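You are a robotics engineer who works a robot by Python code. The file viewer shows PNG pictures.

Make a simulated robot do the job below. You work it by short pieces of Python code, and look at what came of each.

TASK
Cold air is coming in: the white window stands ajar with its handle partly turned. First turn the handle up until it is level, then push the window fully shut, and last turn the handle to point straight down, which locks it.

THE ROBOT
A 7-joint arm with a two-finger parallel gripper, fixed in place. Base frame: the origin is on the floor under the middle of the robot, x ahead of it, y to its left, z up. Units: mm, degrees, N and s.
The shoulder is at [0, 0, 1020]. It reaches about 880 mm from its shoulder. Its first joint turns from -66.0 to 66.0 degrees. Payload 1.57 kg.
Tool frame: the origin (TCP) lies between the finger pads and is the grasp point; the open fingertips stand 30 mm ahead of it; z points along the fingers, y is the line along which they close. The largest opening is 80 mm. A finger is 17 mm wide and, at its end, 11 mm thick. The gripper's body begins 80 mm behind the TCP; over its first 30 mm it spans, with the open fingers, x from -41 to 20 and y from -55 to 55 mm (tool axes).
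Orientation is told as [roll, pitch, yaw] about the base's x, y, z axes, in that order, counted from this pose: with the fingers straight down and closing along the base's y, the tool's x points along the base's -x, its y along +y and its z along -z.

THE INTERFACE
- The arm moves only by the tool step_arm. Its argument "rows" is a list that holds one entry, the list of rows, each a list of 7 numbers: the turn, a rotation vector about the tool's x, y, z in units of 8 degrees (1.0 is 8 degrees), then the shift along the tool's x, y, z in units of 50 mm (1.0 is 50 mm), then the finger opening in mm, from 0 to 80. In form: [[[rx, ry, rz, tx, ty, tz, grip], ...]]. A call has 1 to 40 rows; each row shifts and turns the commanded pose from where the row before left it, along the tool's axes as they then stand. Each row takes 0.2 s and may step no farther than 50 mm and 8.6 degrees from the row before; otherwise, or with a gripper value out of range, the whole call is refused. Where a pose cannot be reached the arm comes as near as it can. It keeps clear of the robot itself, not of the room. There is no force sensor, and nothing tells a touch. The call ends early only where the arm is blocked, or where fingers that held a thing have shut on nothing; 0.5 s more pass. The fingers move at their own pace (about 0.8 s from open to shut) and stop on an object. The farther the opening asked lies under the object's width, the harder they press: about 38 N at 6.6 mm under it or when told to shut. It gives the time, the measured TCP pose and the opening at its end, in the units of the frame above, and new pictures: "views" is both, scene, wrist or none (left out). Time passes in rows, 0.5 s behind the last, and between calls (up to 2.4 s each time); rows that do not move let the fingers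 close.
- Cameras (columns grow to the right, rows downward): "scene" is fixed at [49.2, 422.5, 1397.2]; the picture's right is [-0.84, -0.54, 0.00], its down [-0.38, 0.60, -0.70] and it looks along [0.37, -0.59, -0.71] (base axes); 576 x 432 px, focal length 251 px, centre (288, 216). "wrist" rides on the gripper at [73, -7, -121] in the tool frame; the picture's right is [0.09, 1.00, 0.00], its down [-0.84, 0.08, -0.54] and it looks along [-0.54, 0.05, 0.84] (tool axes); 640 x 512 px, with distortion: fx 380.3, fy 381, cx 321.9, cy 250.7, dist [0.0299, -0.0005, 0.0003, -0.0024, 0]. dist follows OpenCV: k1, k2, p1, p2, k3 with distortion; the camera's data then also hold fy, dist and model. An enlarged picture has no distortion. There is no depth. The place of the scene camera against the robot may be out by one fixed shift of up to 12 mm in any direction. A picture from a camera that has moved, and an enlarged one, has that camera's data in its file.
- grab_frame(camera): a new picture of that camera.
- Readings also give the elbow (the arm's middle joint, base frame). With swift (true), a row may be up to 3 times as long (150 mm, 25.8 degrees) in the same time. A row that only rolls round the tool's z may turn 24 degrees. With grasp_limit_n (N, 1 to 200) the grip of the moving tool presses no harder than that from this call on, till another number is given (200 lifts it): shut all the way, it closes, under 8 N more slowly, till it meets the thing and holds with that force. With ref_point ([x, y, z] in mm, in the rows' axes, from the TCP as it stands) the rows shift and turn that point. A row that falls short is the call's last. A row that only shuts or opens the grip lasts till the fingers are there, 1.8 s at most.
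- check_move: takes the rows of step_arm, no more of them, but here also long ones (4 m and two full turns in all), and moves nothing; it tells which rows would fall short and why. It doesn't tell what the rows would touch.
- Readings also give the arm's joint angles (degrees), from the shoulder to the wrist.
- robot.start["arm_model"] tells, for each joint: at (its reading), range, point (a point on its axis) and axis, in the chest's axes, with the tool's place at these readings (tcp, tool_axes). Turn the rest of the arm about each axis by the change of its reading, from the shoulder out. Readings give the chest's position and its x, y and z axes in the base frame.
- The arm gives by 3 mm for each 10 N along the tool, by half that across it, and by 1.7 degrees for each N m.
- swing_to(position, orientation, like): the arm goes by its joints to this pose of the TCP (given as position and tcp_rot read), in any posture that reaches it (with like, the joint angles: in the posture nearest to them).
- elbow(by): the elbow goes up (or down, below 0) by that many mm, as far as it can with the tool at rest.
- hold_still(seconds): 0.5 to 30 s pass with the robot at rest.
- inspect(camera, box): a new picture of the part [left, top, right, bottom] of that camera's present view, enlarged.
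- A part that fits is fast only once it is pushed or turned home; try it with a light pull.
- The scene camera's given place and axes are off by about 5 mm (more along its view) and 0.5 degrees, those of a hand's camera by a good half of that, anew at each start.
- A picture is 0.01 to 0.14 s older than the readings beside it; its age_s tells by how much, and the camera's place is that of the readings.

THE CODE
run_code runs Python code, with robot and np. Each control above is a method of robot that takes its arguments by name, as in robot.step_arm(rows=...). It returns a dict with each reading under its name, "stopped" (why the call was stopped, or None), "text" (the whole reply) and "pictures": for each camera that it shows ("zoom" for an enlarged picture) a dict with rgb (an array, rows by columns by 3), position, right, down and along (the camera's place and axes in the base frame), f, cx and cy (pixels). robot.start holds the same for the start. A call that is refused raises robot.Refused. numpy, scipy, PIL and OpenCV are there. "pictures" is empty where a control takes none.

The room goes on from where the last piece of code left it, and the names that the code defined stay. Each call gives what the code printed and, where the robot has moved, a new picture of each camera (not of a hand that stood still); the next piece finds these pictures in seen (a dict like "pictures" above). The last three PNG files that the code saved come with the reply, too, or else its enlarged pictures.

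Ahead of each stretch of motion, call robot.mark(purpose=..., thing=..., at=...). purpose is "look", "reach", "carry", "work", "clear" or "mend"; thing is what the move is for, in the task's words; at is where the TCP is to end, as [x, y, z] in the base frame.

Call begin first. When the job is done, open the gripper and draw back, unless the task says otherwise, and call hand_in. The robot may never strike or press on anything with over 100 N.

Request:
begin()

```text
The code runs in /workdir/runs/start0.
clock: 0.0
position: [341.2, 306.9, 1126.1]
tcp_rot: [-0.1, 0.0, 0.0]
width: 80.1
joint angles: [-41.9, 19.6, 5.7, 70.5, 0.0, 84.3, 41.9]
elbow: [124.9, 112.0, 1349.0]
chest position: [-0.9, -0.3, 1020.0]
chest axes: [[1.0, -0.0002, 0.0], [0.0002, 1.0, 0.0], [0.0, 0.0, 1.0]]
at 0 s; pictures: scene, wrist
```

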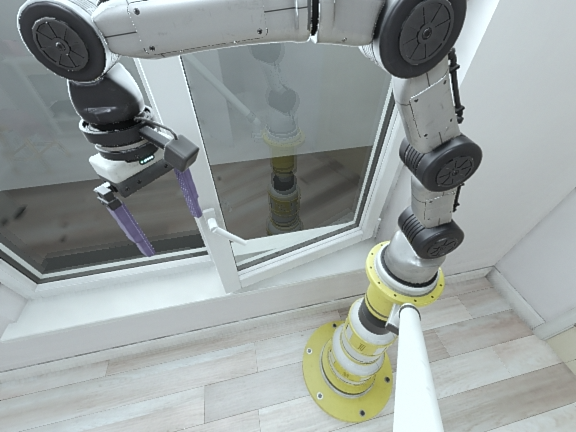

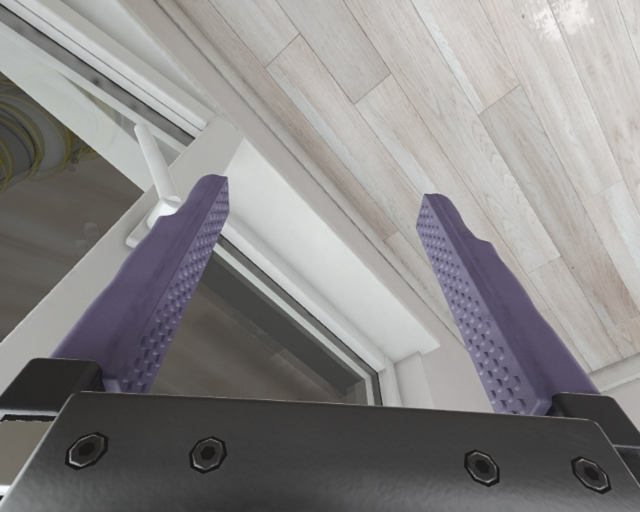

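```python
s=robot.start
print(s.keys())
print(s['text'])
print(s['arm_model'])
for k,p in s['pictures'].items():
    print(k,{a:b for a,b in p.items() if a!='rgb'})
from PIL import Image
r=robot.inspect(camera='scene',box=[170,180,290,300])
Z1=r['pictures']['zoom']; print({a:b for a,b in Z1.items() if a!='rgb'},Z1['rgb'].shape)
r=robot.inspect(camera='wrist',box=[90,100,270,280])
Z2=r['pictures']['zoom']; print({a:b for a,b in Z2.items() if a!='rgb'},Z2['rgb'].shape)
Image.fromarray(Z1['rgb']).save('z1.png');Image.fromarray(Z2['rgb']).save('z2.png')
r=robot.inspect(camera='scene',box=[0,0,576,432])
Z0=r['pictures']['zoom'];Image.fromarray(Z0['rgb']).save('z0.png');print({a:b for a,b in Z0.items() if a!='rgb'},Z0['rgb'].shape)
```

```text
dict_keys(['stopped', 'text', 'clock', 'position', 'tcp_rot', 'width', 'joint angles', 'elbow', 'chest position', 'chest axes', 'pictures', 'arm_model'])
clock: 0.0
position: [341.2, 306.9, 1126.1]
tcp_rot: [-0.1, 0.0, 0.0]
width: 80.1
joint angles: [-41.9, 19.6, 5.7, 70.5, 0.0, 84.3, 41.9]
elbow: [124.9, 112.0, 1349.0]
chest position: [-0.9, -0.3, 1020.0]
chest axes: [[1.0, -0.0002, 0.0], [0.0002, 1.0, 0.0], [0.0, 0.0, 1.0]]
{'at': [-41.91, 19.6, 5.67, 70.47, 0.0, 84.25, 41.92], 'range': [[-64.0, 64.0], [-84.0, 118.0], [-26.0, 95.0], [2.0, 147.0], [-164.0, 164.0], [-115.0, 115.0], [-172.0, 172.0]], 'point': [[0.0, 0.0, -118.0], [0.0, 0.0, 0.0], [46.1, 41.4, 174.1], [124.2, 111.4, 329.0], [195.1, 175.1, 348.2], [341.3, 306.3, 328.4], [341.3, 306.3, 262.4]], 'axis': [[0.0, 0.0, -1.0], [-0.6679, 0.7442, 0.0], [-0.6679, 0.7442, 0.0], [-0.6679, 0.7442, 0.0], [0.7405, 0.6646, -0.1001], [-0.668, 0.7442, 0.0], [0.0001, 0.0, -1.0]], 'slides': [False, False, False, False, False, False, False], 'tcp': [341.3, 306.4, 107.4], 'tool_axes': [[-1.0, 0.0002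, -0.0001], [0.0002, 1.0, 0.0], [0.0001, 0.0, -1.0]]}
scene {'position': array([  49.2,  422.5, 1397.2]), 'right': array([-0.8448, -0.5351,  0.    ]), 'down': array([-0.3818,  0.6028, -0.7006]), 'along': array([ 0.3749, -0.5919, -0.7135]), 'f': 251.4, 'cx': 288.0, 'cy': 216.0, 'age_s': 0.115}
wrist {'position': array([ 267.8,  299.9, 1247.9]), 'right': array([-0.0912,  0.9958, -0.0013]), 'down': array([0.8374, 0.0774, 0.5411]), 'along': array([ 0.5389,  0.0483, -0.841 ]), 'f': 380.3, 'cx': 321.9, 'cy': 250.7, 'fy': 381.0, 'dist': array([ 0.0299, -0.0005,  0.0003, -0.0024,  0.    ]), 'model': 'radial', 'age_s': 0.136}
{'position': array([  49.2,  422.5, 1397.2]), 'right': array([-0.8448, -0.5351,  0.    ]), 'down': array([-0.3818,  0.6028, -0.7006]), 'along': array([ 0.3749, -0.5919, -0.7135]), 'f': 905.0, 'cx': 496.8, 'cy': 129.6, 'age_s': 0.115} (432, 576, 3)
{'position': array([ 267.8,  299.9, 1247.9]), 'right': array([-0.0912,  0.9958, -0.0013]), 'down': array([0.8374, 0.0774, 0.5411]), 'along': array([ 0.5389,  0.0483, -0.841 ]), 'f': 1088.9, 'cx': 720.6, 'cy': 428.3, 'age_s': 0.136} (512, 640, 3)
{'position': array([  49.2,  422.5, 1397.2]), 'right': array([-0.8448, -0.5351,  0.    ]), 'down': array([-0.3818,  0.6028, -0.7006]), 'along': array([ 0.3749, -0.5919, -0.7135]), 'f': 251.4, 'cx': 288.0, 'cy': 216.0, 'age_s': 0.115} (432, 576, 3)
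at 0 s; pictures: z1.png, z2.png, z0.png
```

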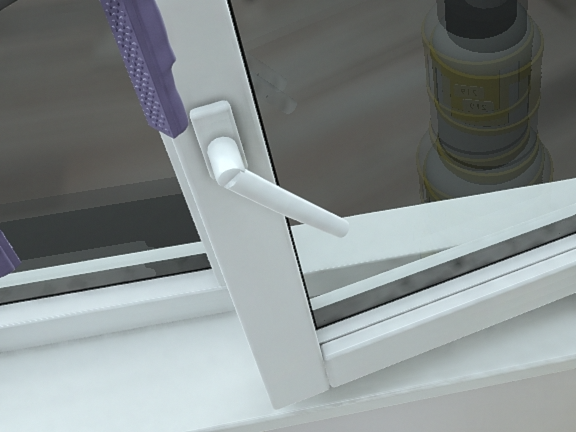

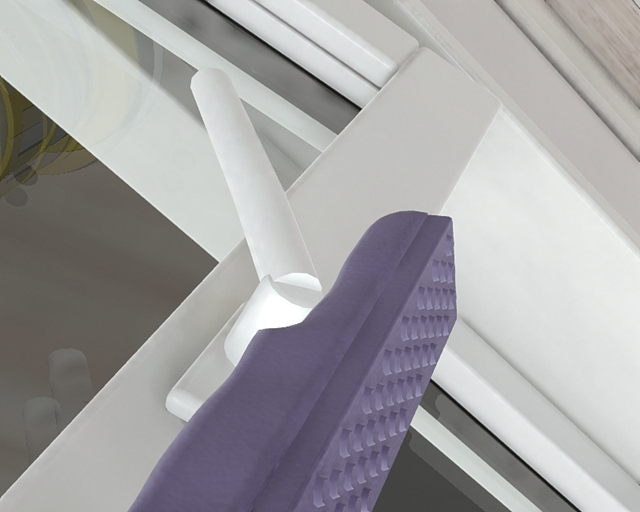

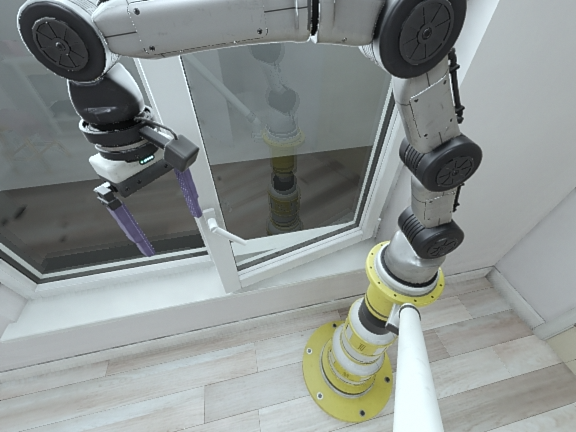

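```python
import cv2
def ray(p,uv):
    u,v=uv
    if 'dist' in p:
        K=np.array([[p['f'],0,p['cx']],[0,p.get('fy',p['f']),p['cy']],[0,0,1]])
        x,y=cv2.undistortPoints(np.array([[[u,v]]],float),K,np.array(p['dist']))[0,0]
    else:
        x=(u-p['cx'])/p['f'];y=(v-p['cy'])/p.get('fy',p['f'])
    d=np.array(p['along'])+x*np.array(p['right'])+y*np.array(p['down'])
    return np.array(p['position'],float),d/np.linalg.norm(d)
def tri(*obs):
    A=np.zeros((3,3));b=np.zeros(3);R=[ray(*o) for o in obs]
    for o,d in R:
        M=np.eye(3)-np.outer(d,d);A+=M;b+=M@o
    X=np.linalg.solve(A,b)
    return X,[round(float(np.linalg.norm(np.cross(X-o,d))),1) for o,d in R]
def proj(p,X):
    X=np.atleast_2d(X)-p['position']
    c=np.stack([X@p['right'],X@p['down'],X@p['along']],1)
    K=np.array([[p['f'],0,p['cx']],[0,p.get('fy',p['f']),p['cy']],[0,0,1]])
    return cv2.projectPoints(c,np.zeros(3),np.zeros(3),K,np.array(p.get('dist',np.zeros(5)),float))[0][:,0]
def onplane(p,uv,P0,n):
    o,d=ray(p,uv);n=np.array(n,float);return o+d*((np.array(P0)-o)@n)/(d@n)
np.set_printoptions(precision=3,suppress=True)
print('tip',tri((Z1,(344,229)),(Z2,(208,74))))
print('sash bottom corner left',tri((Z1,(274,408)),(Z2,(500,103))))
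print('sash bottom stile right',tri((Z1,(330,389)),(Z2,(421,46))))
print('plate top right',tri((Z1,(227,102)),(Z2,(170,394))))
print('glass corner',tri((Z1,(316,329)),(Z2,(361,108))))
print('hub top',tri((Z1,(230,177)),(Z2,(296,289))))
S0=s['pictures']['scene'];W0=s['pictures']['wrist']
def zoom(cam,box,name=None,up=2):
    p=robot.inspect(camera=cam,box=box)['pictures']['zoom']
    if name:
        im=Image.fromarray(p['rgb']);im.resize((im.width*up,im.height*up),Image.LANCZOS).save(name)
    return p
Z3=zoom('scene',[0,180,256,372],'z3.png')
Z4=zoom('scene',[200,130,440,310],'z4.png')
Image.fromarray(W0['rgb']).resize((1280,1024),Image.LANCZOS).save('w0.png')
```

```text
tip (array([397.119, 108.49 , 819.966]), [3.7, 3.7])
sash bottom corner left (array([485.094, 170.127, 531.607]), [4.2, 4.2])
sash bottom stile right (array([459.067, 115.525, 511.081]), [4.0, 4.0])
plate top right (array([456.962, 139.663, 955.967]), [4.3, 4.3])
glass corner (array([480.606,  95.758, 584.709]), [3.2, 3.2])
hub top (array([434.314, 170.439, 920.667]), [3.9, 3.9])
at 0 s; pictures: z3.png, z4.png, w0.png
```

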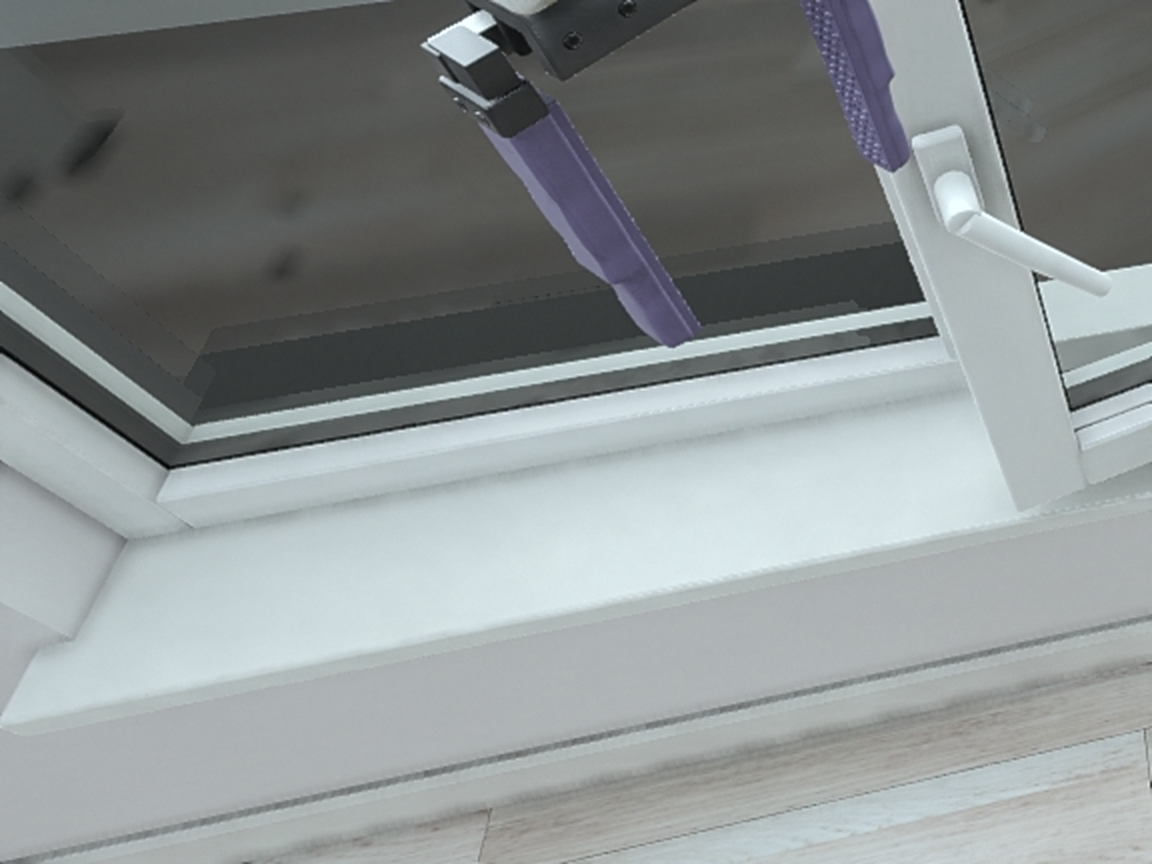

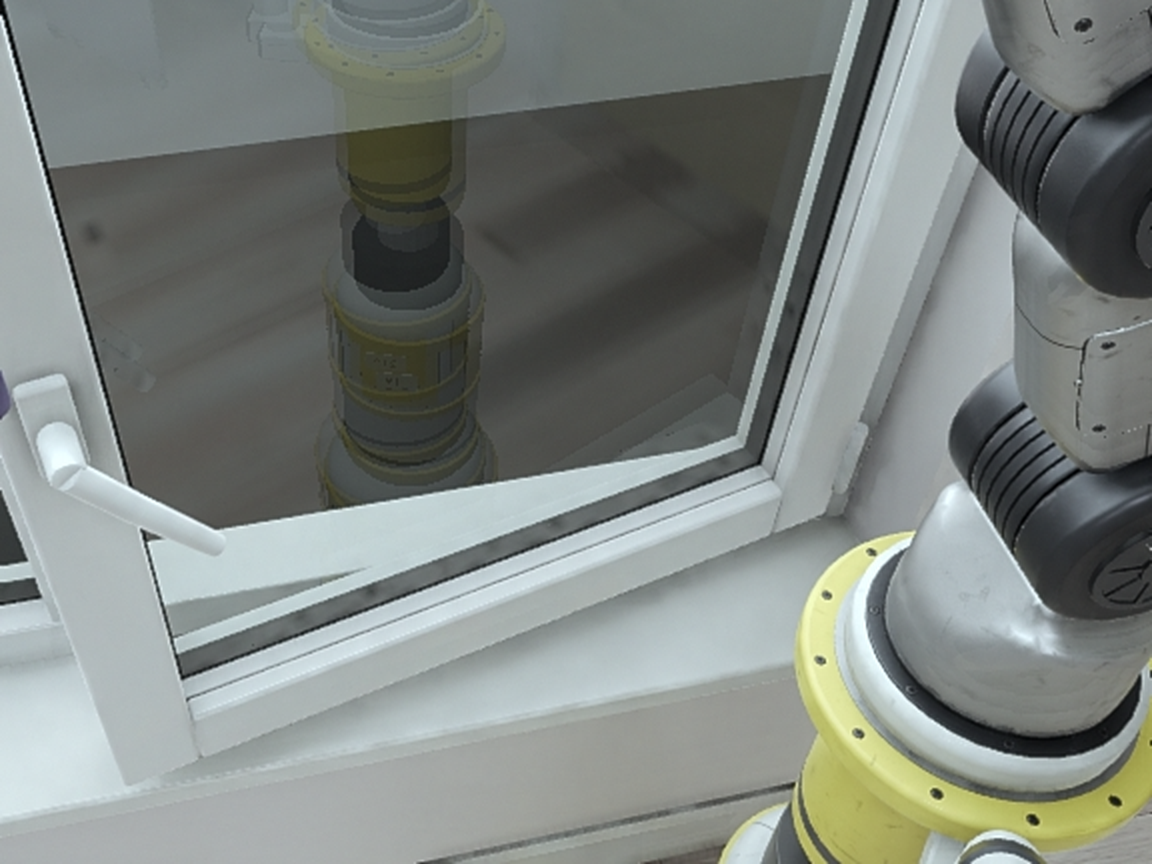

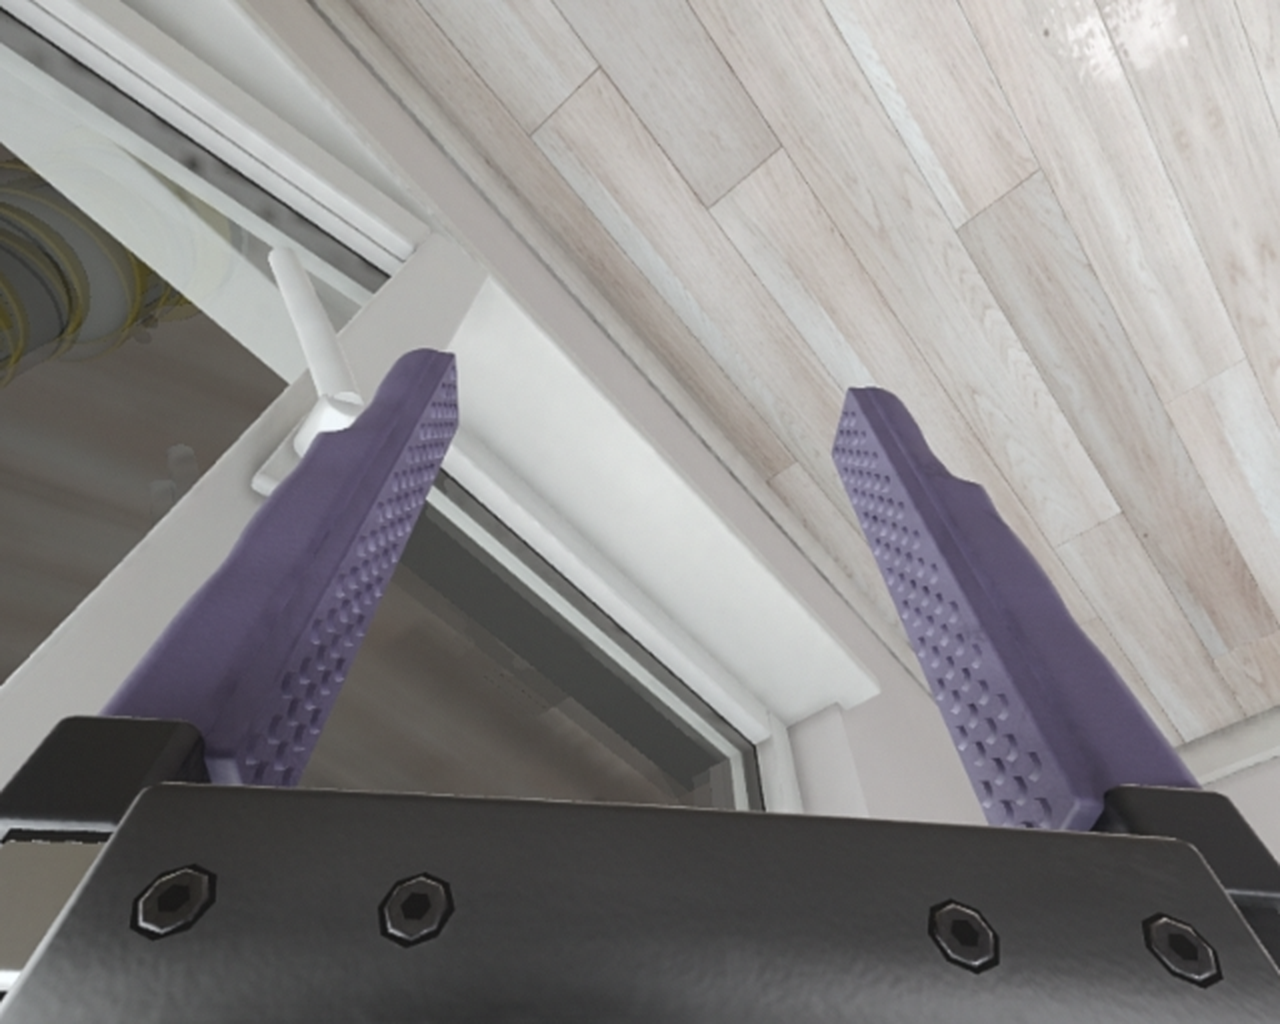

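```python
def hdir(p,a,b,z=0,sc=1):
    a=(np.array(a)+.5)/sc-.5;b=(np.array(b)+.5)/sc-.5
    A=onplane(p,a,[0,0,z],[0,0,1]);B=onplane(p,b,[0,0,z],[0,0,1]);d=B-A
    return A,B,np.degrees(np.arctan2(d[1],d[0]))
print('sash glass bottom',hdir(Z4,(760,464),(183,679),585,2))
print('sash bottom edge',hdir(Z4,(826,515),(127,785),520,2))
print('sash glass bottom wrist',hdir(W0,(0,6),(390,276),585,2))
print('fixed glass bottom',hdir(Z3,(937,335),(171,467),585,2))
print('fixed glass bottom wrist',hdir(W0,(443,468),(755,745),585,2))
print('skirting',hdir(Z3,(1150,619),(40,861),70,2))
print('sill',hdir(Z3,(1000,515),(3,724),480,2))
print('sill wrist',hdir(W0,(492,278),(879,690),480,2))
h=lambda a:(np.array(a)+.5)/2-.5
print('fixed glass corner',tri((Z3,h((171,467))),(W0,h((755,745)))))
print('sill corner',tri((Z3,h((1,724))),(W0,h((879,690)))))
print('sill wall corner',tri((Z3,h((73,639))),(W0,h((838,704)))))
print('sill frame corner',tri((Z3,h((127,540))),(W0,h((787,727)))))
Z5=zoom('scene',[190,195,286,267],'z5.png')
Z6=zoom('scene',[310,190,406,262],'z6.png')
Z7=zoom('scene',[0,270,320,432],'z7.png')
```

```text
sash glass bottom (array([ 183.489, -360.324,  585.   ]), array([478.608,  92.323, 585.   ]), np.float64(56.89616802947574))
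sash bottom edge (array([ 117.883, -394.869,  520.   ]), array([487.608, 162.944, 520.   ]), np.float64(56.46313031587684))
sash glass bottom wrist (array([ 316.322, -156.758,  585.   ]), array([481.695,  97.983, 585.   ]), np.float64(57.009177770455366))
fixed glass bottom (array([628.555,  95.852, 585.   ]), array([1050.996,  515.027,  585.   ]), np.float64(44.77767108379176))
fixed glass bottom wrist (array([670.904, 133.056, 585.   ]), array([1052.364,  515.557,  585.   ]), np.float64(45.07814361121397))
skirting (array([489.143,  50.36 ,  70.   ]), array([1296.972,  856.395,   70.   ]), np.float64(44.93628831884985))
sill (array([519.068, 162.836, 480.   ]), array([1044.297,  698.361,  480.   ]), np.float64(45.55609729462067))
sill wrist (array([507.671, 167.275, 480.   ]), array([1044.933,  705.346,  480.   ]), np.float64(45.04307947793196))
fixed glass corner (array([1050.312,  515.004,  586.139]), [0.5, 0.5])
sill corner (array([1018.755,  691.741,  505.274]), [0.4, 0.4])
sill wall corner (array([1025.437,  631.02 ,  527.131]), [2.3, 2.3])
sill frame corner (array([1078.408,  571.729,  527.983]), [0.5, 0.5])
at 0 s; pictures: z5.png, z6.png, z7.png
```

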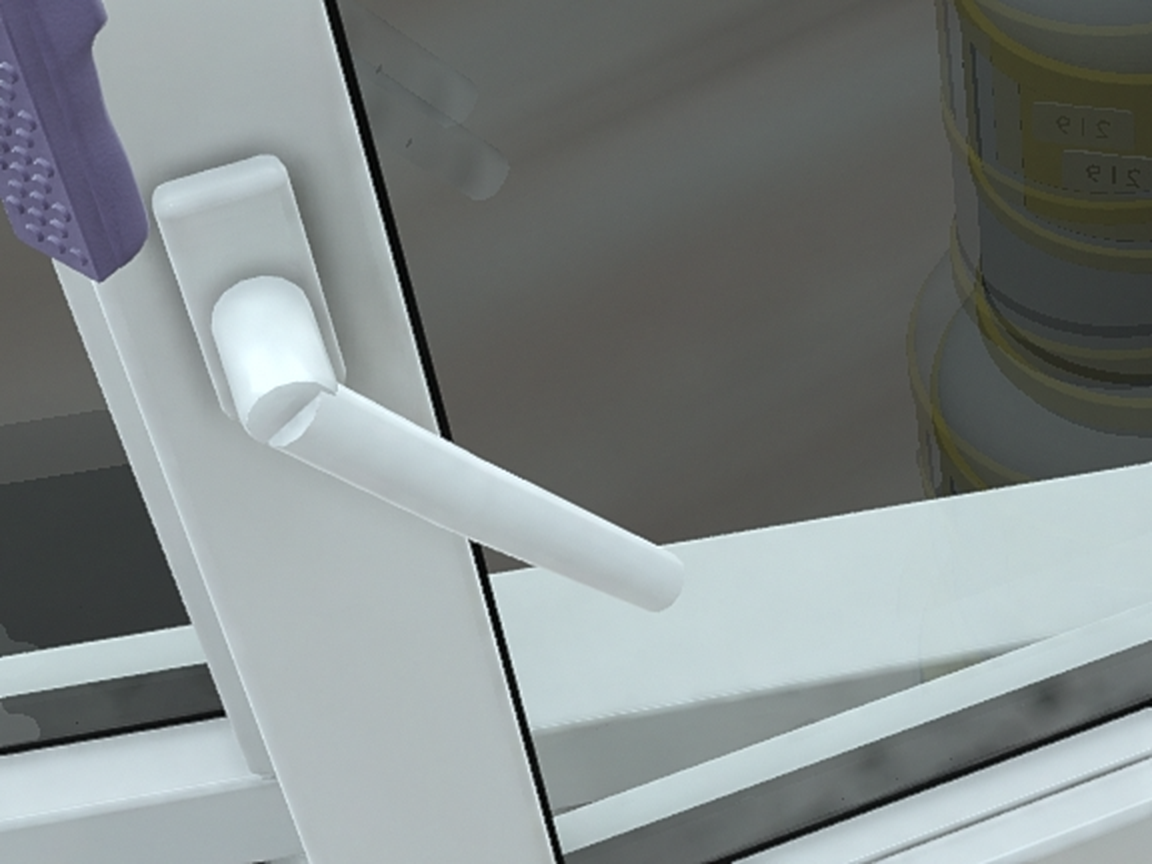

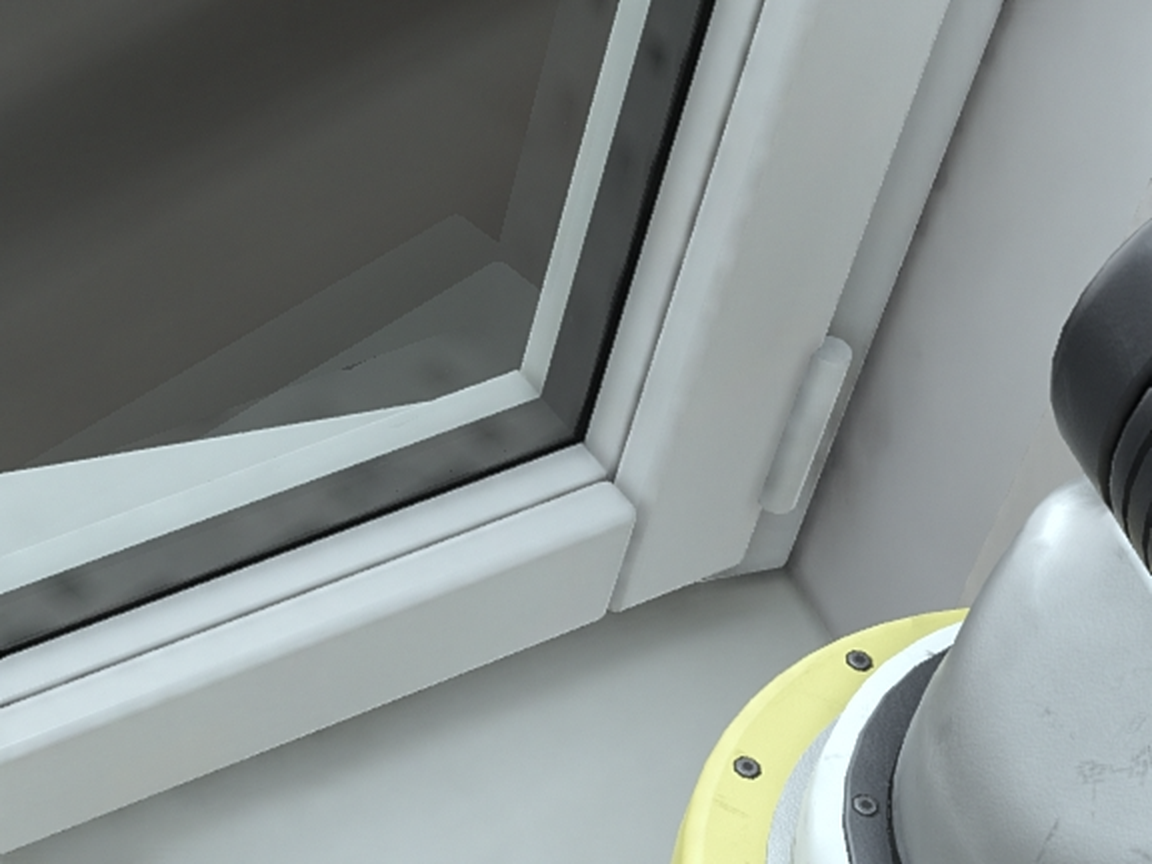

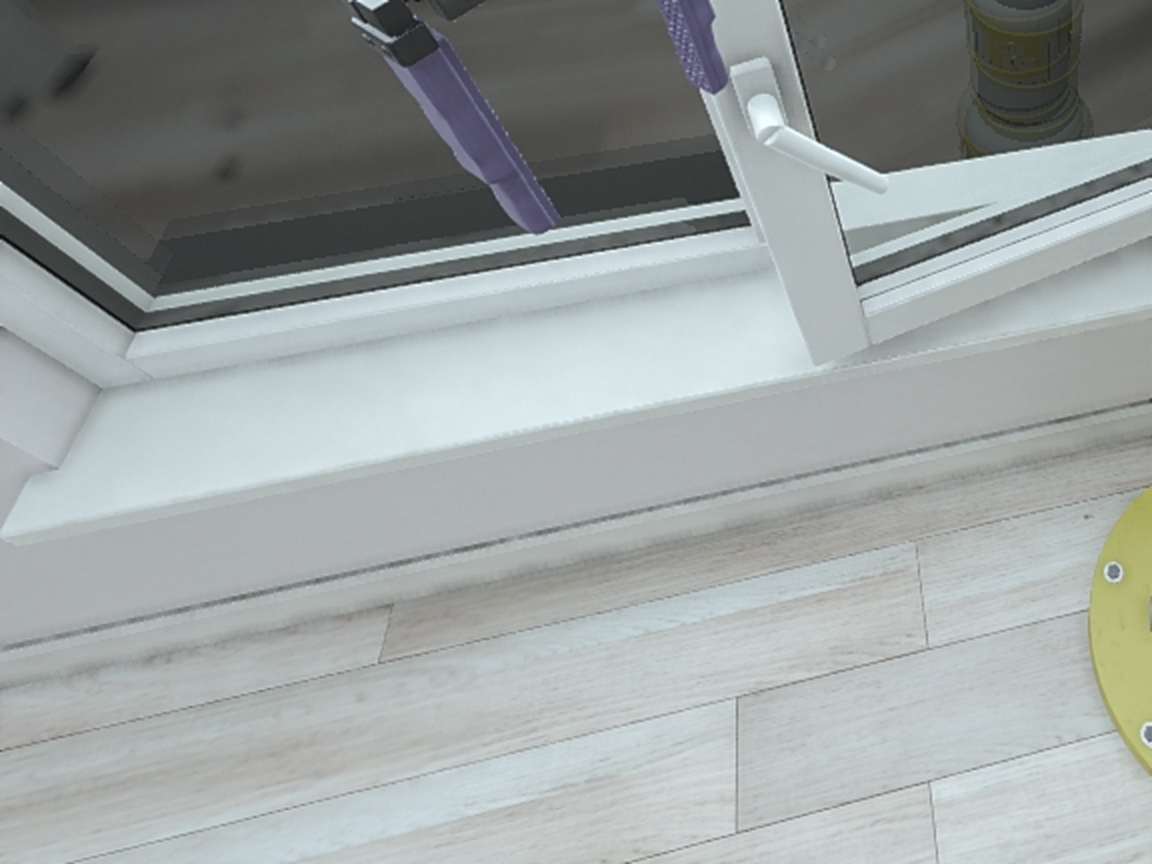

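```python
for uv in [(380,662),(394,604),(736,698),(736,832),(928,646),(916,543),(930,782)]:
    X=onplane(Z7,h(uv),[0,0,0],[0,0,1]);print(uv,X,proj(W0,X)*2+.5)
from scipy.spatial.transform import Rotation as Rot
R0=np.diag([-1.,1,-1])
def R_of(rpy): return Rot.from_euler('xyz',rpy,degrees=True).as_matrix()@R0
def rpy_of(R): return Rot.from_matrix(R@R0.T).as_euler('xyz',degrees=True)
P=np.array(s['position']);R=R_of(s['tcp_rot'])
for t in [(8.5,40,30),(-8.5,40,30),(8.5,-40,30),(-8.5,-40,30)]:
    X=P+R@t;print(t,proj(W0,X)*2+.5,proj(Z3,X)*2+.5,proj(Z5,X)*2+.5)
Z8=zoom('scene',[120,195,216,267],'z8.png')
Z9=zoom('scene',[280,310,440,430],'z9.png')
Z10=zoom('wrist',[110,115,250,255],'z10.png')
```

```text
(380, 662) [948.569 639.311   0.   ] [[791.59 459.94]]
(394, 604) [999.126 589.205   0.   ] [[760.628 480.768]]
(736, 698) [518.256 414.599   0.   ] [[703.697 208.377]]
(736, 832) [419.331 511.882   0.   ] [[777.217 144.606]]
(928, 646) [343.013 233.736   0.   ] [[593.446  64.918]]
(916, 543) [436.575 139.047  -0.   ] [[526.081 131.43 ]]
(930, 782) [252.164 349.418   0.   ] [[682.142  -3.976]]
(8.5, 40, 30) [[833.548 390.02 ]] [[681.301 339.178]] [[-464.067  723.651]]
(-8.5, 40, 30) [[816.735 458.304]] [[648.198 316.434]] [[-552.344  662.999]]
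(8.5, -40, 30) [[460.893 357.894]] [[868.847 186.685]] [[ 36.066 316.995]]
(-8.5, -40, 30) [[463.999 429.699]] [[836.623 168.819]] [[-49.866 269.35 ]]
at 0 s; pictures: z8.png, z9.png, z10.png
```

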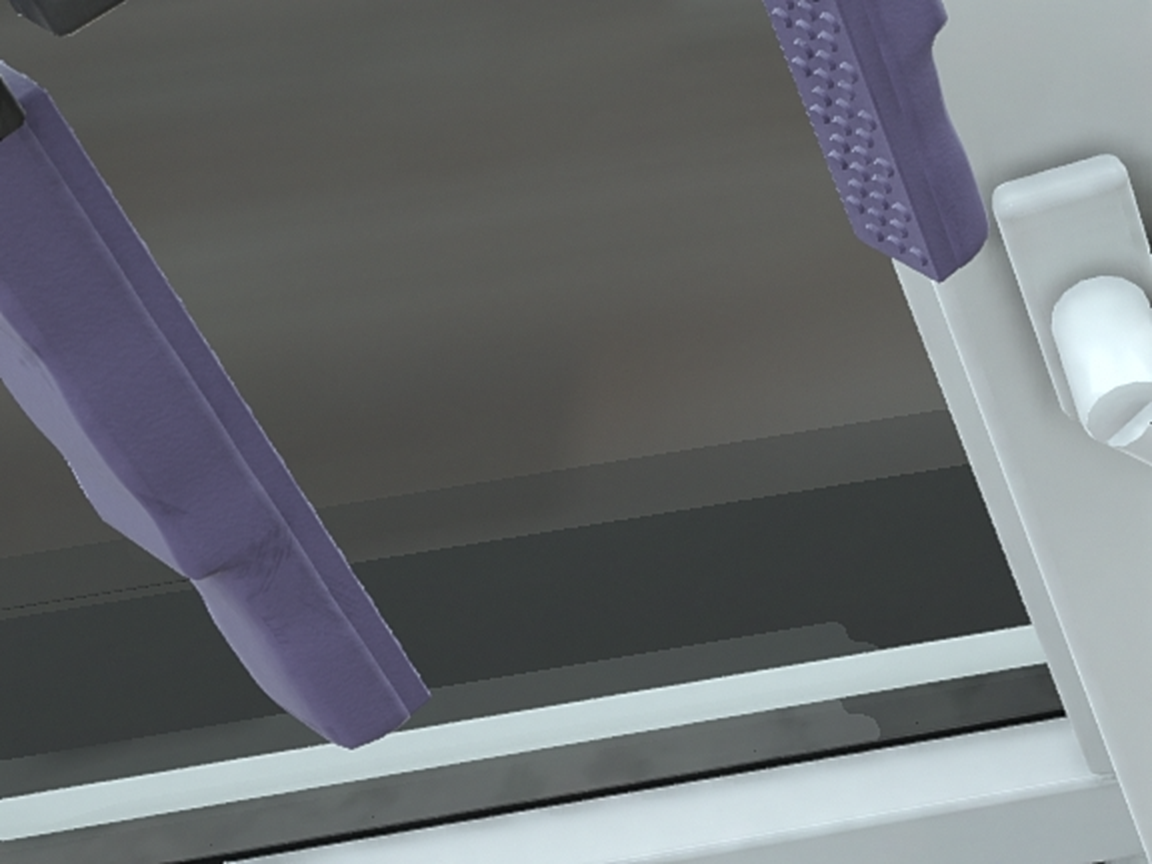

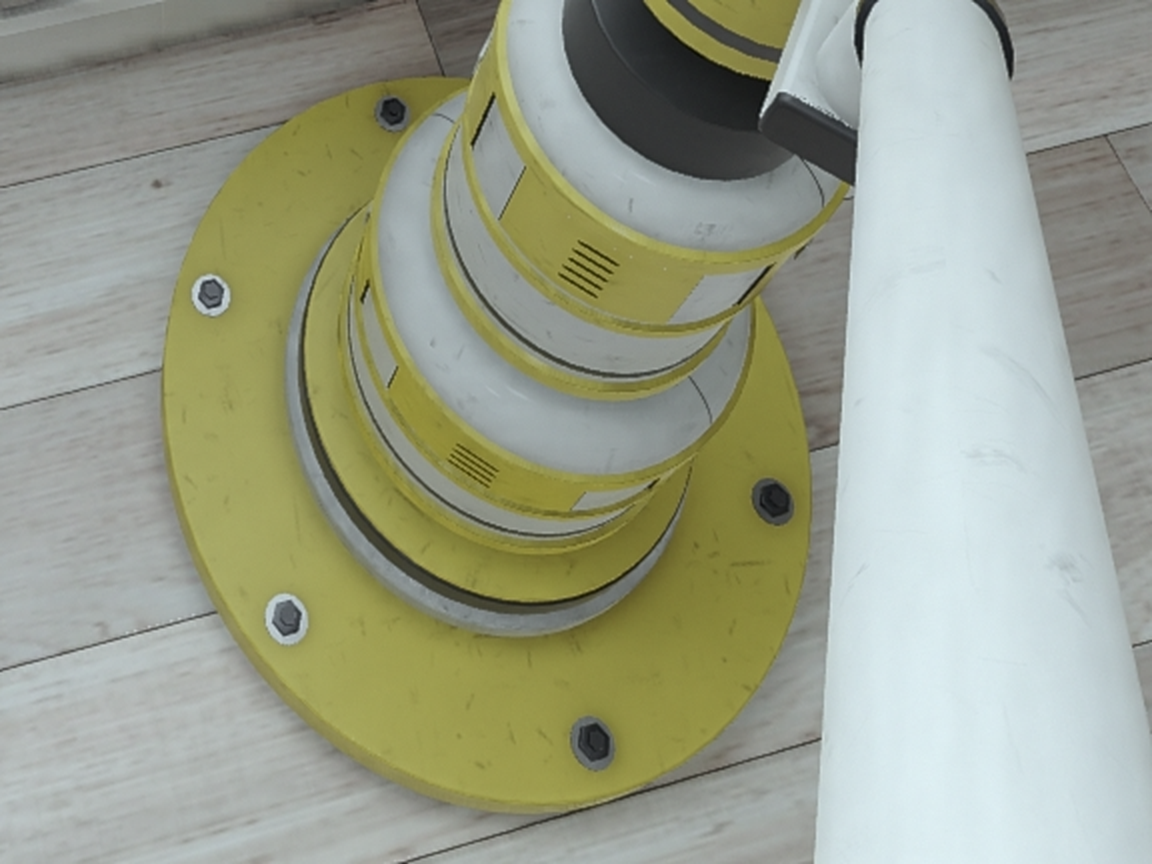

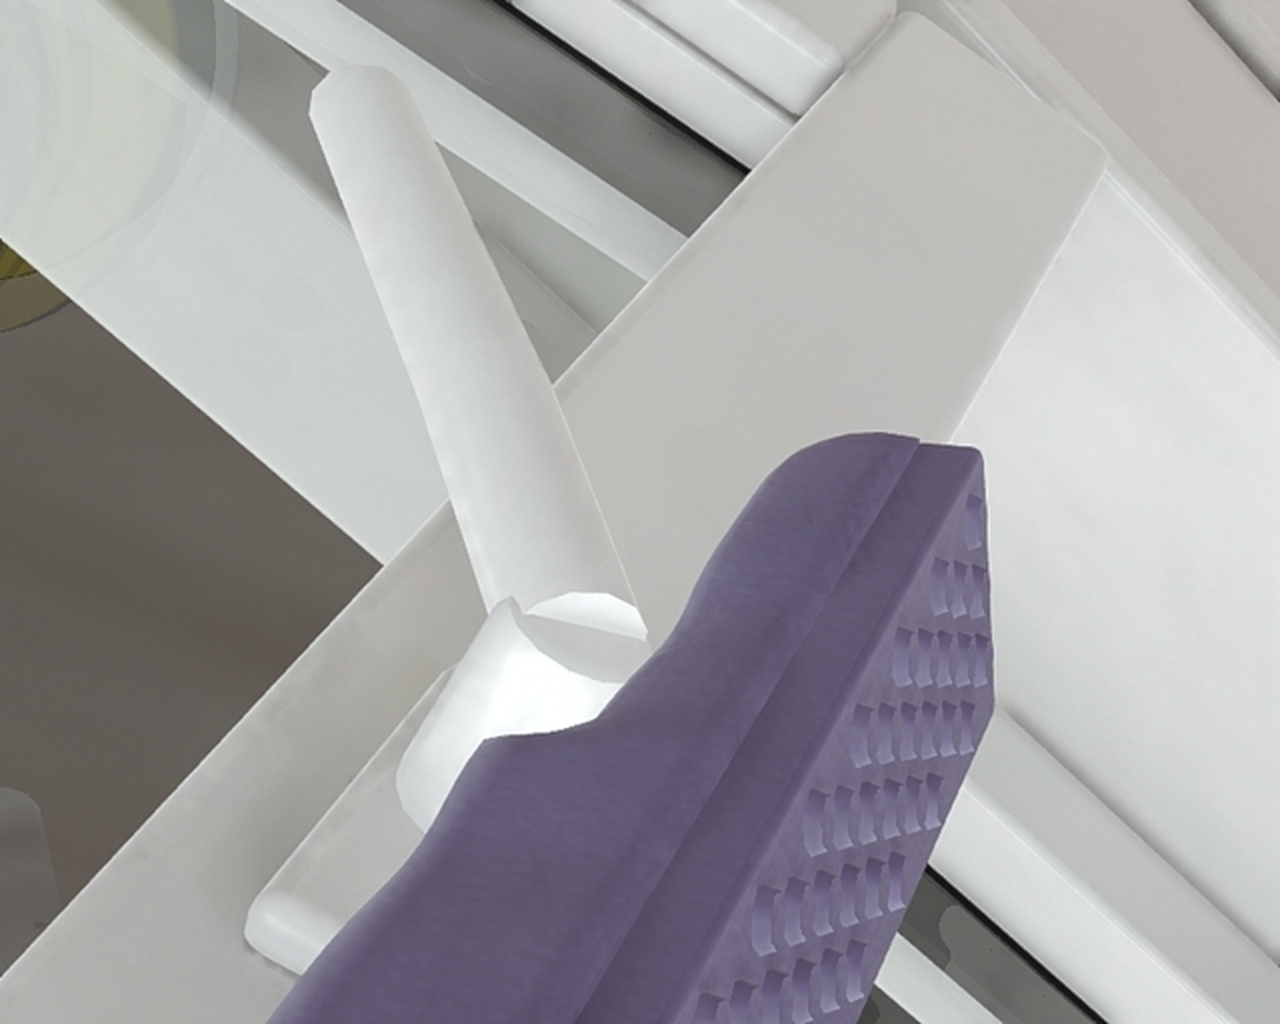

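```python
from scipy.optimize import least_squares
def corr(p,x,Rt=None):
    q=dict(p)
    dp=np.array(x[:3]);rv=np.radians(x[3:6])
    if Rt is not None: dp=Rt@dp;rv=Rt@rv
    M=Rot.from_rotvec(rv).as_matrix()
    q['position']=p['position']+dp
    for k in('right','down','along'):q[k]=M@p[k]
    return q
Rs=R.copy();Ps=P.copy()
hh=lambda a:np.array(a)/2.+.25   # pixel-edge convention
# obs: name -> list of (pic, uv, toolR or None, sigma px)
obs={
 'f1':[(Z7,hh((380,662)),None),(W0,hh((795,461)),Rs)],
 'f2':[(Z7,hh((394,604)),None),(W0,hh((766,483)),Rs)],
 'f3':[(Z7,hh((736,698)),None),(W0,hh((708,210)),Rs)],
 'f4':[(Z7,hh((736,832)),None),(W0,hh((781,148)),Rs)],
 'f5':[(Z7,hh((928,646)),None),(W0,hh((600,68)),Rs)],
 'f6':[(Z7,hh((916,543)),None),(W0,hh((531,135)),Rs)],
 'gl':[(Z3,hh((171,467)),None),(W0,hh((755,745)),Rs)],
 'sf':[(Z3,hh((127,540)),None),(W0,hh((787,727)),Rs)],
 'sbl':[(Z4,hh((127,786)),None),(Z10,hh((1106,152)),Rs)],
 'sbr':[(Z4,hh((198,760)),None),(Z10,hh((908,10)),Rs)],
 'hub':[(Z5,hh((294,418)),None),(Z10,hh((584,626)),Rs)],
 'tip':[(Z5,hh((665,585)),None),(Z10,hh((364,104)),Rs)],
 'tA':[(Z8,hh((431,693)),None),(W0,hh((849,388)),Rs)],
 'tB':[(Z8,hh((940,282)),None),(Z10,hh((982,449)),Rs)],
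 'tC':[(Z8,hh((856,236)),None),(Z10,hh((995,708)),Rs)],
}
def solve(obs,extra=None):
    names=list(obs)
    X0=np.array([tri(*[(o[0],o[1]) for o in obs[n]])[0] for n in names])
    def res(x):
        cs,cw=x[:6],x[6:12];X=dict(zip(names,x[12:].reshape(-1,3)))
        r=[cs[:3]/7,cs[3:]/.4,cw[:3]/2.5,cw[3:]/.3]
        for n in names:
            for p,uv,Rt in obs[n]:
                q=corr(p,cs if Rt is None else cw,Rt)
                sg=0.7 if p['f']<700 else 1.3
                if n in('tip','hub'):sg=2.5
                r.append((proj(q,X[n])[0]-uv)/sg)
            if n[0]=='f':r.append([X[n][2]/1.5])
        t=lambda n:Rs.T@(X[n]-Ps)
        r+= [(t('tA')-[8.5,41.5,30])/1.,(t('tB')-[8.5,-41.5,30])/1.,(t('tC')-[-8.5,-41.5,30])/1.]
        return np.concatenate(r)
    o=least_squares(res,np.r_[np.zeros(12),X0.ravel()])
    return o.x[:6],o.x[6:12],dict(zip(names,o.x[12:].reshape(-1,3))),o
cs,cw,X,o=solve(obs)
print(cs,cw,o.cost)
for n in X:print(n,X[n])
print(o.fun)
C=lambda p:corr(p,cs)
print('sash glass bottom',hdir(C(Z4),(760,464),(183,679),585,2))
print('sash bottom edge',hdir(C(Z4),(826,515),(127,785),X['sbl'][2],2))
print('fixed glass bottom',hdir(C(Z3),(937,335),(171,467),X['gl'][2],2))
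print('frame bottom',hdir(C(Z3),(965,392),(127,540),X['sf'][2],2))
print('frame right corner',onplane(C(Z6),hh((786,568)),X['sf'],[0,0,1]))
d=X['tip']-X['hub'];print(d,np.linalg.norm(d),np.degrees(np.arctan2(-d[2],np.hypot(*d[:2]))),np.degrees(np.arctan2(-d[1],-d[0])))
```

```text
[ 3.027  7.033 -1.928 -0.012 -0.119  0.073] [-1.739 -0.913  1.78   0.022  0.031 -0.027] 5.707853287810151
f1 [951.877 647.033  -0.012]
f2 [1003.063  597.94     0.08 ]
f3 [521.945 421.995  -0.006]
f4 [424.112 518.964  -0.144]
f5 [347.6   242.174   0.018]
f6 [441.716 146.815  -0.091]
gl [1094.538  527.046  551.585]
sf [1120.62   585.646  493.746]
sbl [491.901 170.651 517.11 ]
sbr [463.087 119.527 507.918]
hub [439.657 171.292 912.598]
tip [404.942 109.486 812.306]
tA [ 332.617  348.37  1096.718]
tB [ 332.85   265.289 1095.994]
tC [ 349.293  265.387 1096.053]
[ 0.432  1.005 -0.275 -0.029 -0.299  0.182 -0.696 -0.365  0.712  0.073
  0.102 -0.089  0.033 -0.043  0.105  0.012 -0.008 -0.617  0.189 -1.028
 -0.608  0.053  0.018 -0.027  0.048  0.002 -0.004 -0.371 -0.451  0.337
 -0.597 -0.096 -0.528  0.28  -0.595 -0.255  0.012 -0.471 -0.344  0.077
 -0.524 -0.061  0.297  0.348  0.064  0.771  0.307  0.34   0.087  0.811
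  0.016 -0.006  0.009  0.006  0.877 -0.423  0.499  0.245  0.064 -0.032
  0.038  0.018 -0.259  0.205 -0.182 -0.043 -0.507  0.215 -0.53  -0.35
  0.239 -0.307  0.158 -0.008  0.246  0.055  0.046  0.161  0.083  0.021
 -0.691 -0.15  -0.058  0.179  0.407  0.04   0.119]
sash glass bottom (array([ 188.949, -351.847,  585.   ]), array([483.233, 100.13 , 585.   ]), np.float64(56.9317793365455))
sash bottom edge (array([ 123.878, -389.11 ,  517.11 ]), array([493.762, 169.787, 517.11 ]), np.float64(56.50299431062357))
fixed glass bottom (array([657.179,  90.283, 551.585]), array([1097.158,  527.046,  551.585]), np.float64(44.78979288177667))
frame bottom (array([629.571, 100.053, 493.746]), array([1123.24 ,  585.715,  493.746]), np.float64(44.53154429423995))
frame right corner [ 111.459 -418.633  493.746]
[ -34.714  -61.806 -100.292] 122.81530331274371 54.74684969852378 60.6786439322889
at 0 s; pictures: none, as the robot has not moved
```

```python
UP=np.array([0,0,1.])
def axes(a):
    a=np.radians(a);u=np.array([np.cos(a),np.sin(a),0]);n=np.array([-np.sin(a),np.cos(a),0]);return u,n
A0=56.9;A1=44.9
u,n=axes(A0)
hub=X['hub'].copy()
face=(X['sbl']+X['sbr'])/2
print('standoff',(hub-face)@n,(X['tip']-face)@n)
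for off in(0,4,8):
    print('hinge',off,onplane(C(Z6),hh((835,349)),face+off*n,n),onplane(C(Z6),hh((778,500)),face+off*n,n))
hinge=onplane(C(Z6),hh((835,349)),face+3*n,n);hinge[2]=0
def pose(a,th,r=65,back=3):
    u,n=axes(a)
    H=hinge+Rot.from_euler('z',a-A0,degrees=True).apply(hub-hinge)
    d=-u*np.cos(np.radians(th))-UP*np.sin(np.radians(th))
    z=-n;x=-d;y=np.cross(z,x)
    return H+r*d+back*n,np.stack([x,y,z],1)
def rows_from(cur,poses,grips):
    p,Rm=cur;rows=[]
    if np.isscalar(grips):grips=[grips]*len(poses)
    for (q,Q),g in zip(poses,grips):
        rv=Rot.from_matrix(Rm.T@Q).as_rotvec(degrees=True)/8
        t=Rm.T@(q-p)/50
        rows.append([float(v) for v in [*rv,*t,g]]);p,Rm=q,Q
    return rows
def ease(N,ramp=3):
    v=np.array([min(1,(i+1)/(ramp+1),(N-i)/(ramp+1)) for i in range(N)]);return np.cumsum(v)/v.sum()
def line(a,b,N,ramp=3):
    rv=Rot.from_matrix(a[1].T@b[1]).as_rotvec()
    return [(a[0]+(b[0]-a[0])*t,a[1]@Rot.from_rotvec(rv*t).as_matrix()) for t in ease(N,ramp)]
cur=(np.array([341.3,306.6,1126.6]),R_of([0,0,0]))
TH0=55
pre=pose(A0,TH0,back=75)
print(pre[0],rpy_of(pre[1]),np.degrees(Rot.from_matrix(cur[1].T@pre[1]).magnitude()))
path=line(cur,pre,24)
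for q,Q in path[::3]:print(q,Q[:,2],'tip clr',(q+30*Q[:,2]-face)@n,'cam clr',(q+Q@[73,-7,-121]-face)@n,'wrist',q-221*Q[:,2])
rest=[pose(A0,TH0),pose(A0,28),pose(A0,0),pose(A1,0),pose(A1,30),pose(A1,60),pose(A1,90),pose(A1,90,back=110)]
r=robot.check_move(rows=[rows_from(cur,path+rest,55)]);print(r['text'])
am=s['arm_model']
def fk(q):
    T=np.eye(4);pts=[]
    for i in range(7):
        ax=np.array(am['axis'][i]);pt=np.array(am['point'][i])
        pts.append((T@np.r_[pt,1])[:3]+[0,0,1020])
        M=np.eye(4);M[:3,:3]=Rot.from_rotvec(ax/np.linalg.norm(ax)*np.radians(q[i]-am['at'][i])).as_matrix();M[:3,3]=pt-M[:3,:3]@pt
        T=T@M
    return (T@np.r_[am['tcp'],1])[:3]+[0,0,1020],T[:3,:3]@np.array(am['tool_axes']).T,pts
lo,hi=np.array(am['range']).T
def ik(pz,q0):
    def f(q):
        p,Rm,_=fk(q);return np.r_[p-pz[0],5*Rot.from_matrix(Rm.T@pz[1]).as_rotvec(degrees=True),0.03*(q-q0)]
    o=least_squares(f,q0,bounds=(lo,hi));return o.x,np.linalg.norm(o.fun[:6])
q=np.array(am['at'])
for i,pz in enumerate(path+rest):
    q,e=ik(pz,q)
    if i%3==2 or i>22:print(i,q.round(0),round(e,1))
```

```text
standoff 46.00652184380247 41.334876932307004
hinge 0 [ 121.231 -401.418  625.708] [ 121.448 -401.085  544.685]
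hinge 4 [ 120.691 -394.921  631.725] [ 120.906 -394.59   551.336]
hinge 8 [ 120.152 -388.424  637.742] [ 120.365 -388.096  557.986]
[356.468 181.017 859.353] [  90.    55.  -123.1] 178.6565278965664
[ 341.481  305.105 1123.418] [ 0.015  0.022 -1.   ] tip clr 201.30262238902787 cam clr 259.93103692601767 wrist [ 338.17   300.342 1344.342]
[ 343.106  291.65  1094.785] [ 0.172  0.193 -0.966] tip clr 191.4675666411102 cam clr 264.33228547933186 wrist [ 305.128  248.893 1308.258]
[ 345.272  273.709 1056.607] [ 0.419  0.339 -0.842] tip clr 176.01841867821835 cam clr 272.8507997206696 wrist [ 252.623  198.842 1242.757]
[ 347.439  255.769 1018.429] [ 0.666  0.363 -0.652] tip clr 158.6152441304543 cam clr 280.7696550623612 wrist [ 200.332  175.476 1162.489]
[349.606 237.828 980.251] [ 0.863  0.262 -0.432] tip clr 140.38819211273443 cam clr 284.27701134949115 wrist [ 158.882  179.856 1075.669]
[351.773 219.888 942.073] [ 0.973  0.055 -0.225] tip clr 122.62820428441016 cam clr 280.4220013067548 wrist [136.787 207.626 991.788]
[353.94  201.948 903.894] [ 0.974 -0.217 -0.072] tip clr 106.53506743998203 cam clr 267.6906383339597 wrist [138.781 249.863 919.768]
[355.926 185.502 868.898] [ 0.878 -0.479 -0.004] tip clr 94.0025642229022 cam clr 248.3780006441585 wrist [161.886 291.279 869.87 ]
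would fall short: row 12, 13, 14, 15, 16, 17, 18, 19, 20, 21, 22, 23, 24, 25, 26, 27, 28, 29, 30, 31, 32 (row 12: joint 3, 7 at its end (1 is at the shoulder); short by 10.0 mm and 6.0 degrees; another posture of the arm reaches the last pose)
2 [-40.  11.  10.  82.   2.  68.  49.] 0.0
5 [-38.  -3.  19. 100.   3.  36.  64.] 0.0
8 [-40. -25.  52. 100. -28.  11. 112.] 0.1
11 [-43. -57.  95.  81. -70.  18. 172.] 24.5
14 [-35. -62.  95.  84. -58.  16. 172.] 122.9
17 [-60. -13.  93.  80.  70. -76. 100.] 0.1
20 [-61.   5.  95.  60.  86. -88. 116.] 0.0
23 [-60.  14.  94.  51.  93. -91. 123.] 0.0
24 [-49.  14.  93.  50.  82. -87. 123.] 0.0
25 [-48.   9.  90.  62.  82. -87.  99.] 0.0
26 [-48.   6.  83.  72.  81. -87.  72.] 0.0
27 [-31.  19.  74.  60.  77. -83.  63.] 0.0
28 [-31.  24.  78.  50.  78. -83.  92.] 0.0
29 [-32.  31.  80.  38.  79. -83. 119.] 0.0
30 [-33.  38.  78.  27.  80. -83. 143.] 0.0
31 [-46.  35.  80.  28.  91. -91. 144.] 0.0
at 0 s; pictures: scene, wrist
```

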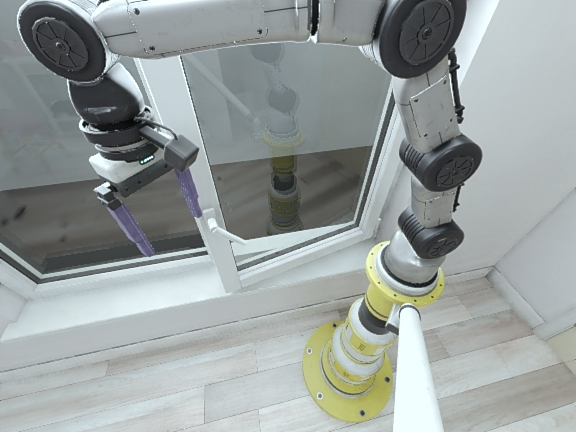

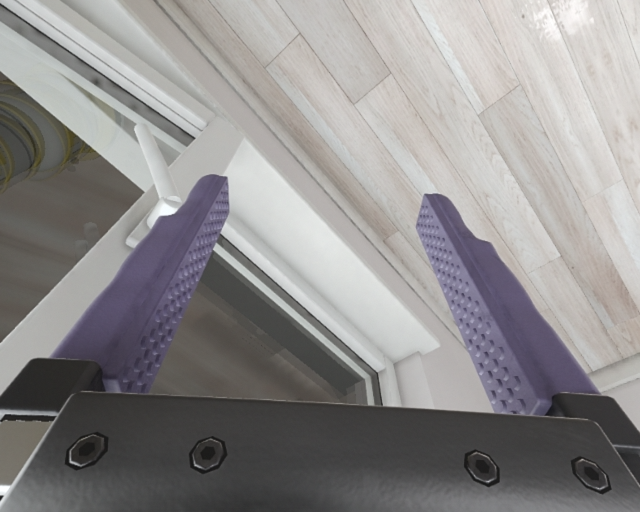

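```python
def pose(a,th,r=65,back=3):
    u,n=axes(a)
    H=hinge+Rot.from_euler('z',a-A0,degrees=True).apply(hub-hinge)
    d=-u*np.cos(np.radians(th))-UP*np.sin(np.radians(th))
    z=-n;x=d;y=np.cross(z,x)
    return H+r*d+back*n,np.stack([x,y,z],1)
pre=pose(A0,TH0,back=70)
print(pre[0],rpy_of(pre[1]),np.degrees(Rot.from_matrix(cur[1].T@pre[1]).magnitude()))
path=line(cur,pre,15,2)
for q,Q in path[::2]:print(q,Q[:,2],'tip clr',min((q+Q@[0,y,30]-face)@n for y in(-52,52)).round(),'cam clr',((q+Q@[73,-7,-121]-face)@n).round(),'wrist',q-221*Q[:,2])
rest=[pose(A0,TH0),pose(A0,28),pose(A0,0),pose(A1,0),pose(A1,30),pose(A1,60),pose(A1,90),pose(A1,90,back=110)]
r=robot.check_move(rows=[rows_from(cur,path+rest,55)]);print(r['text'])
q=np.array(am['at'])
for i,pz in enumerate(path+rest):
    q,e=ik(pz,q)
    print(i,q.round(0),round(e,1),fk(q)[2][3].round(),fk(q)[2][5].round())
# camera pole estimate
for uv in [(410,310),(413,360),(418,430)]:
    print([onplane(C(S0),uv,[0,0,z],UP).round() for z in(750,850,1000,1200)])
```

```text
[360.656 178.287 859.353] [-90.  -55.   56.9] 90.01575015328879
[ 341.796  303.31  1119.748] [ 0.033 -0.023 -0.999] tip clr 170.0 cam clr 262.0 wrist [ 334.421  308.29  1340.568]
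[ 344.278  286.859 1085.485] [ 0.199 -0.134 -0.971] tip clr 154.0 cam clr 273.0 wrist [ 300.396  316.386 1300.063]
[ 347.256  267.119 1044.37 ] [ 0.386 -0.259 -0.885] tip clr 136.0 cam clr 282.0 wrist [ 261.924  324.278 1240.054]
[ 350.234  247.378 1003.255] [ 0.552 -0.368 -0.748] tip clr 121.0 cam clr 285.0 wrist [ 228.293  328.671 1168.673]
[353.211 227.638 962.141] [ 0.686 -0.455 -0.568] tip clr 108.0 cam clr 281.0 wrist [ 201.632  328.162 1087.678]
[356.189 207.897 921.026] [ 0.781 -0.515 -0.355] tip clr 98.0 cam clr 269.0 wrist [183.665 321.632 999.389]
[359.167 188.157 879.911] [ 0.831 -0.544 -0.121] tip clr 89.0 cam clr 250.0 wrist [175.608 308.313 906.547]
[360.656 178.287 859.353] [ 0.838 -0.546  0.   ] tip clr 86.0 cam clr 237.0 wrist [175.52  298.975 859.353]
every row is in reach
0 [-43.  19.   7.  72.  -2.  82.  43.] 0.0 [ 120.  111. 1350.] [ 334.  308. 1341.]
1 [-44.  17.   8.  76.  -7.  78.  45.] 0.0 [ 112.  109. 1353.] [ 321.  312. 1325.]
2 [-46.  14.  11.  81. -14.  72.  51.] 0.0 [ 103.  108. 1354.] [ 300.  316. 1300.]
3 [-49.  12.  14.  86. -22.  67.  57.] 0.0 [  96.  110. 1354.] [ 281.  321. 1272.]
4 [-51.  11.  18.  90. -31.  63.  65.] 0.0 [  92.  114. 1351.] [ 262.  324. 1240.]
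5 [-53.  10.  21.  93. -41.  61.  75.] 0.0 [  91.  122. 1345.] [ 244.  327. 1206.]
6 [-55.  10.  26.  95. -50.  60.  85.] 0.0 [  92.  133. 1336.] [ 228.  329. 1169.]
7 [-57.  10.  30.  97. -59.  61.  95.] 0.0 [  95.  147. 1324.] [ 214.  329. 1129.]
8 [-58.  12.  35.  98. -67.  64. 105.] 0.0 [ 101.  164. 1307.] [ 202.  328. 1088.]
9 [-60.  15.  39.  98. -73.  67. 114.] 0.0 [ 108.  184. 1285.] [ 191.  326. 1044.]
10 [-60.  19.  43.  96. -79.  72. 122.] 0.0 [ 117.  204. 1258.] [184. 322. 999.]
11 [-61.  23.  47.  94. -83.  78. 129.] 0.0 [ 126.  224. 1225.] [178. 316. 953.]
12 [-60.  29.  50.  91. -85.  84. 135.] 0.0 [ 137.  241. 1188.] [176. 308. 907.]
13 [-60.  34.  51.  89. -87.  88. 139.] 0.0 [ 145.  250. 1161.] [175. 302. 875.]
14 [-60.  36.  52.  87. -87.  90. 140.] 0.0 [ 149.  254. 1146.] [175. 299. 859.]
15 [-49.  36.  52.  87. -98.  89. 140.] 0.0 [ 195.  221. 1146.] [232. 262. 859.]
16 [-48.  34.  49.  95. -99.  90. 116.] 0.0 [ 193.  215. 1171.] [221. 246. 882.]
17 [-48.  31.  43. 103. -99.  90.  87.] 0.0 [ 188.  208. 1201.] [217. 239. 913.]
18 [ -31.   39.   36.   91. -104.   86.   76.] 0.0 [ 259.  153. 1186.] [347. 205. 913.]
19 [ -31.   42.   40.   83. -104.   87.  106.] 0.0 [ 267.  160. 1154.] [353. 212. 880.]
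20 [ -32.   46.   42.   74. -103.   86.  133.] 0.0 [ 272.  168. 1124.] [370. 228. 856.]
21 [ -33.   50.   42.   65. -101.   85.  157.] 0.0 [ 274.  175. 1103.] [393. 251. 848.]
22 [-46.  49.  44.  66. -89.  90. 158.] 0.0 [ 224.  231. 1107.] [317. 327. 848.]
[array([-64.,  15., 750.]), array([-46.,  79., 850.]), array([ -19.,  176., 1000.]), array([  17.,  304., 1200.])]
[array([-99., 133., 750.]), array([-75., 179., 850.]), array([ -40.,  248., 1000.]), array([   7.,  340., 1200.])]
[array([-137.,  254.,  750.]), array([-107.,  281.,  850.]), array([ -64.,  322., 1000.]), array([  -5.,  376., 1200.])]
at 0 s; pictures: scene, wrist
```

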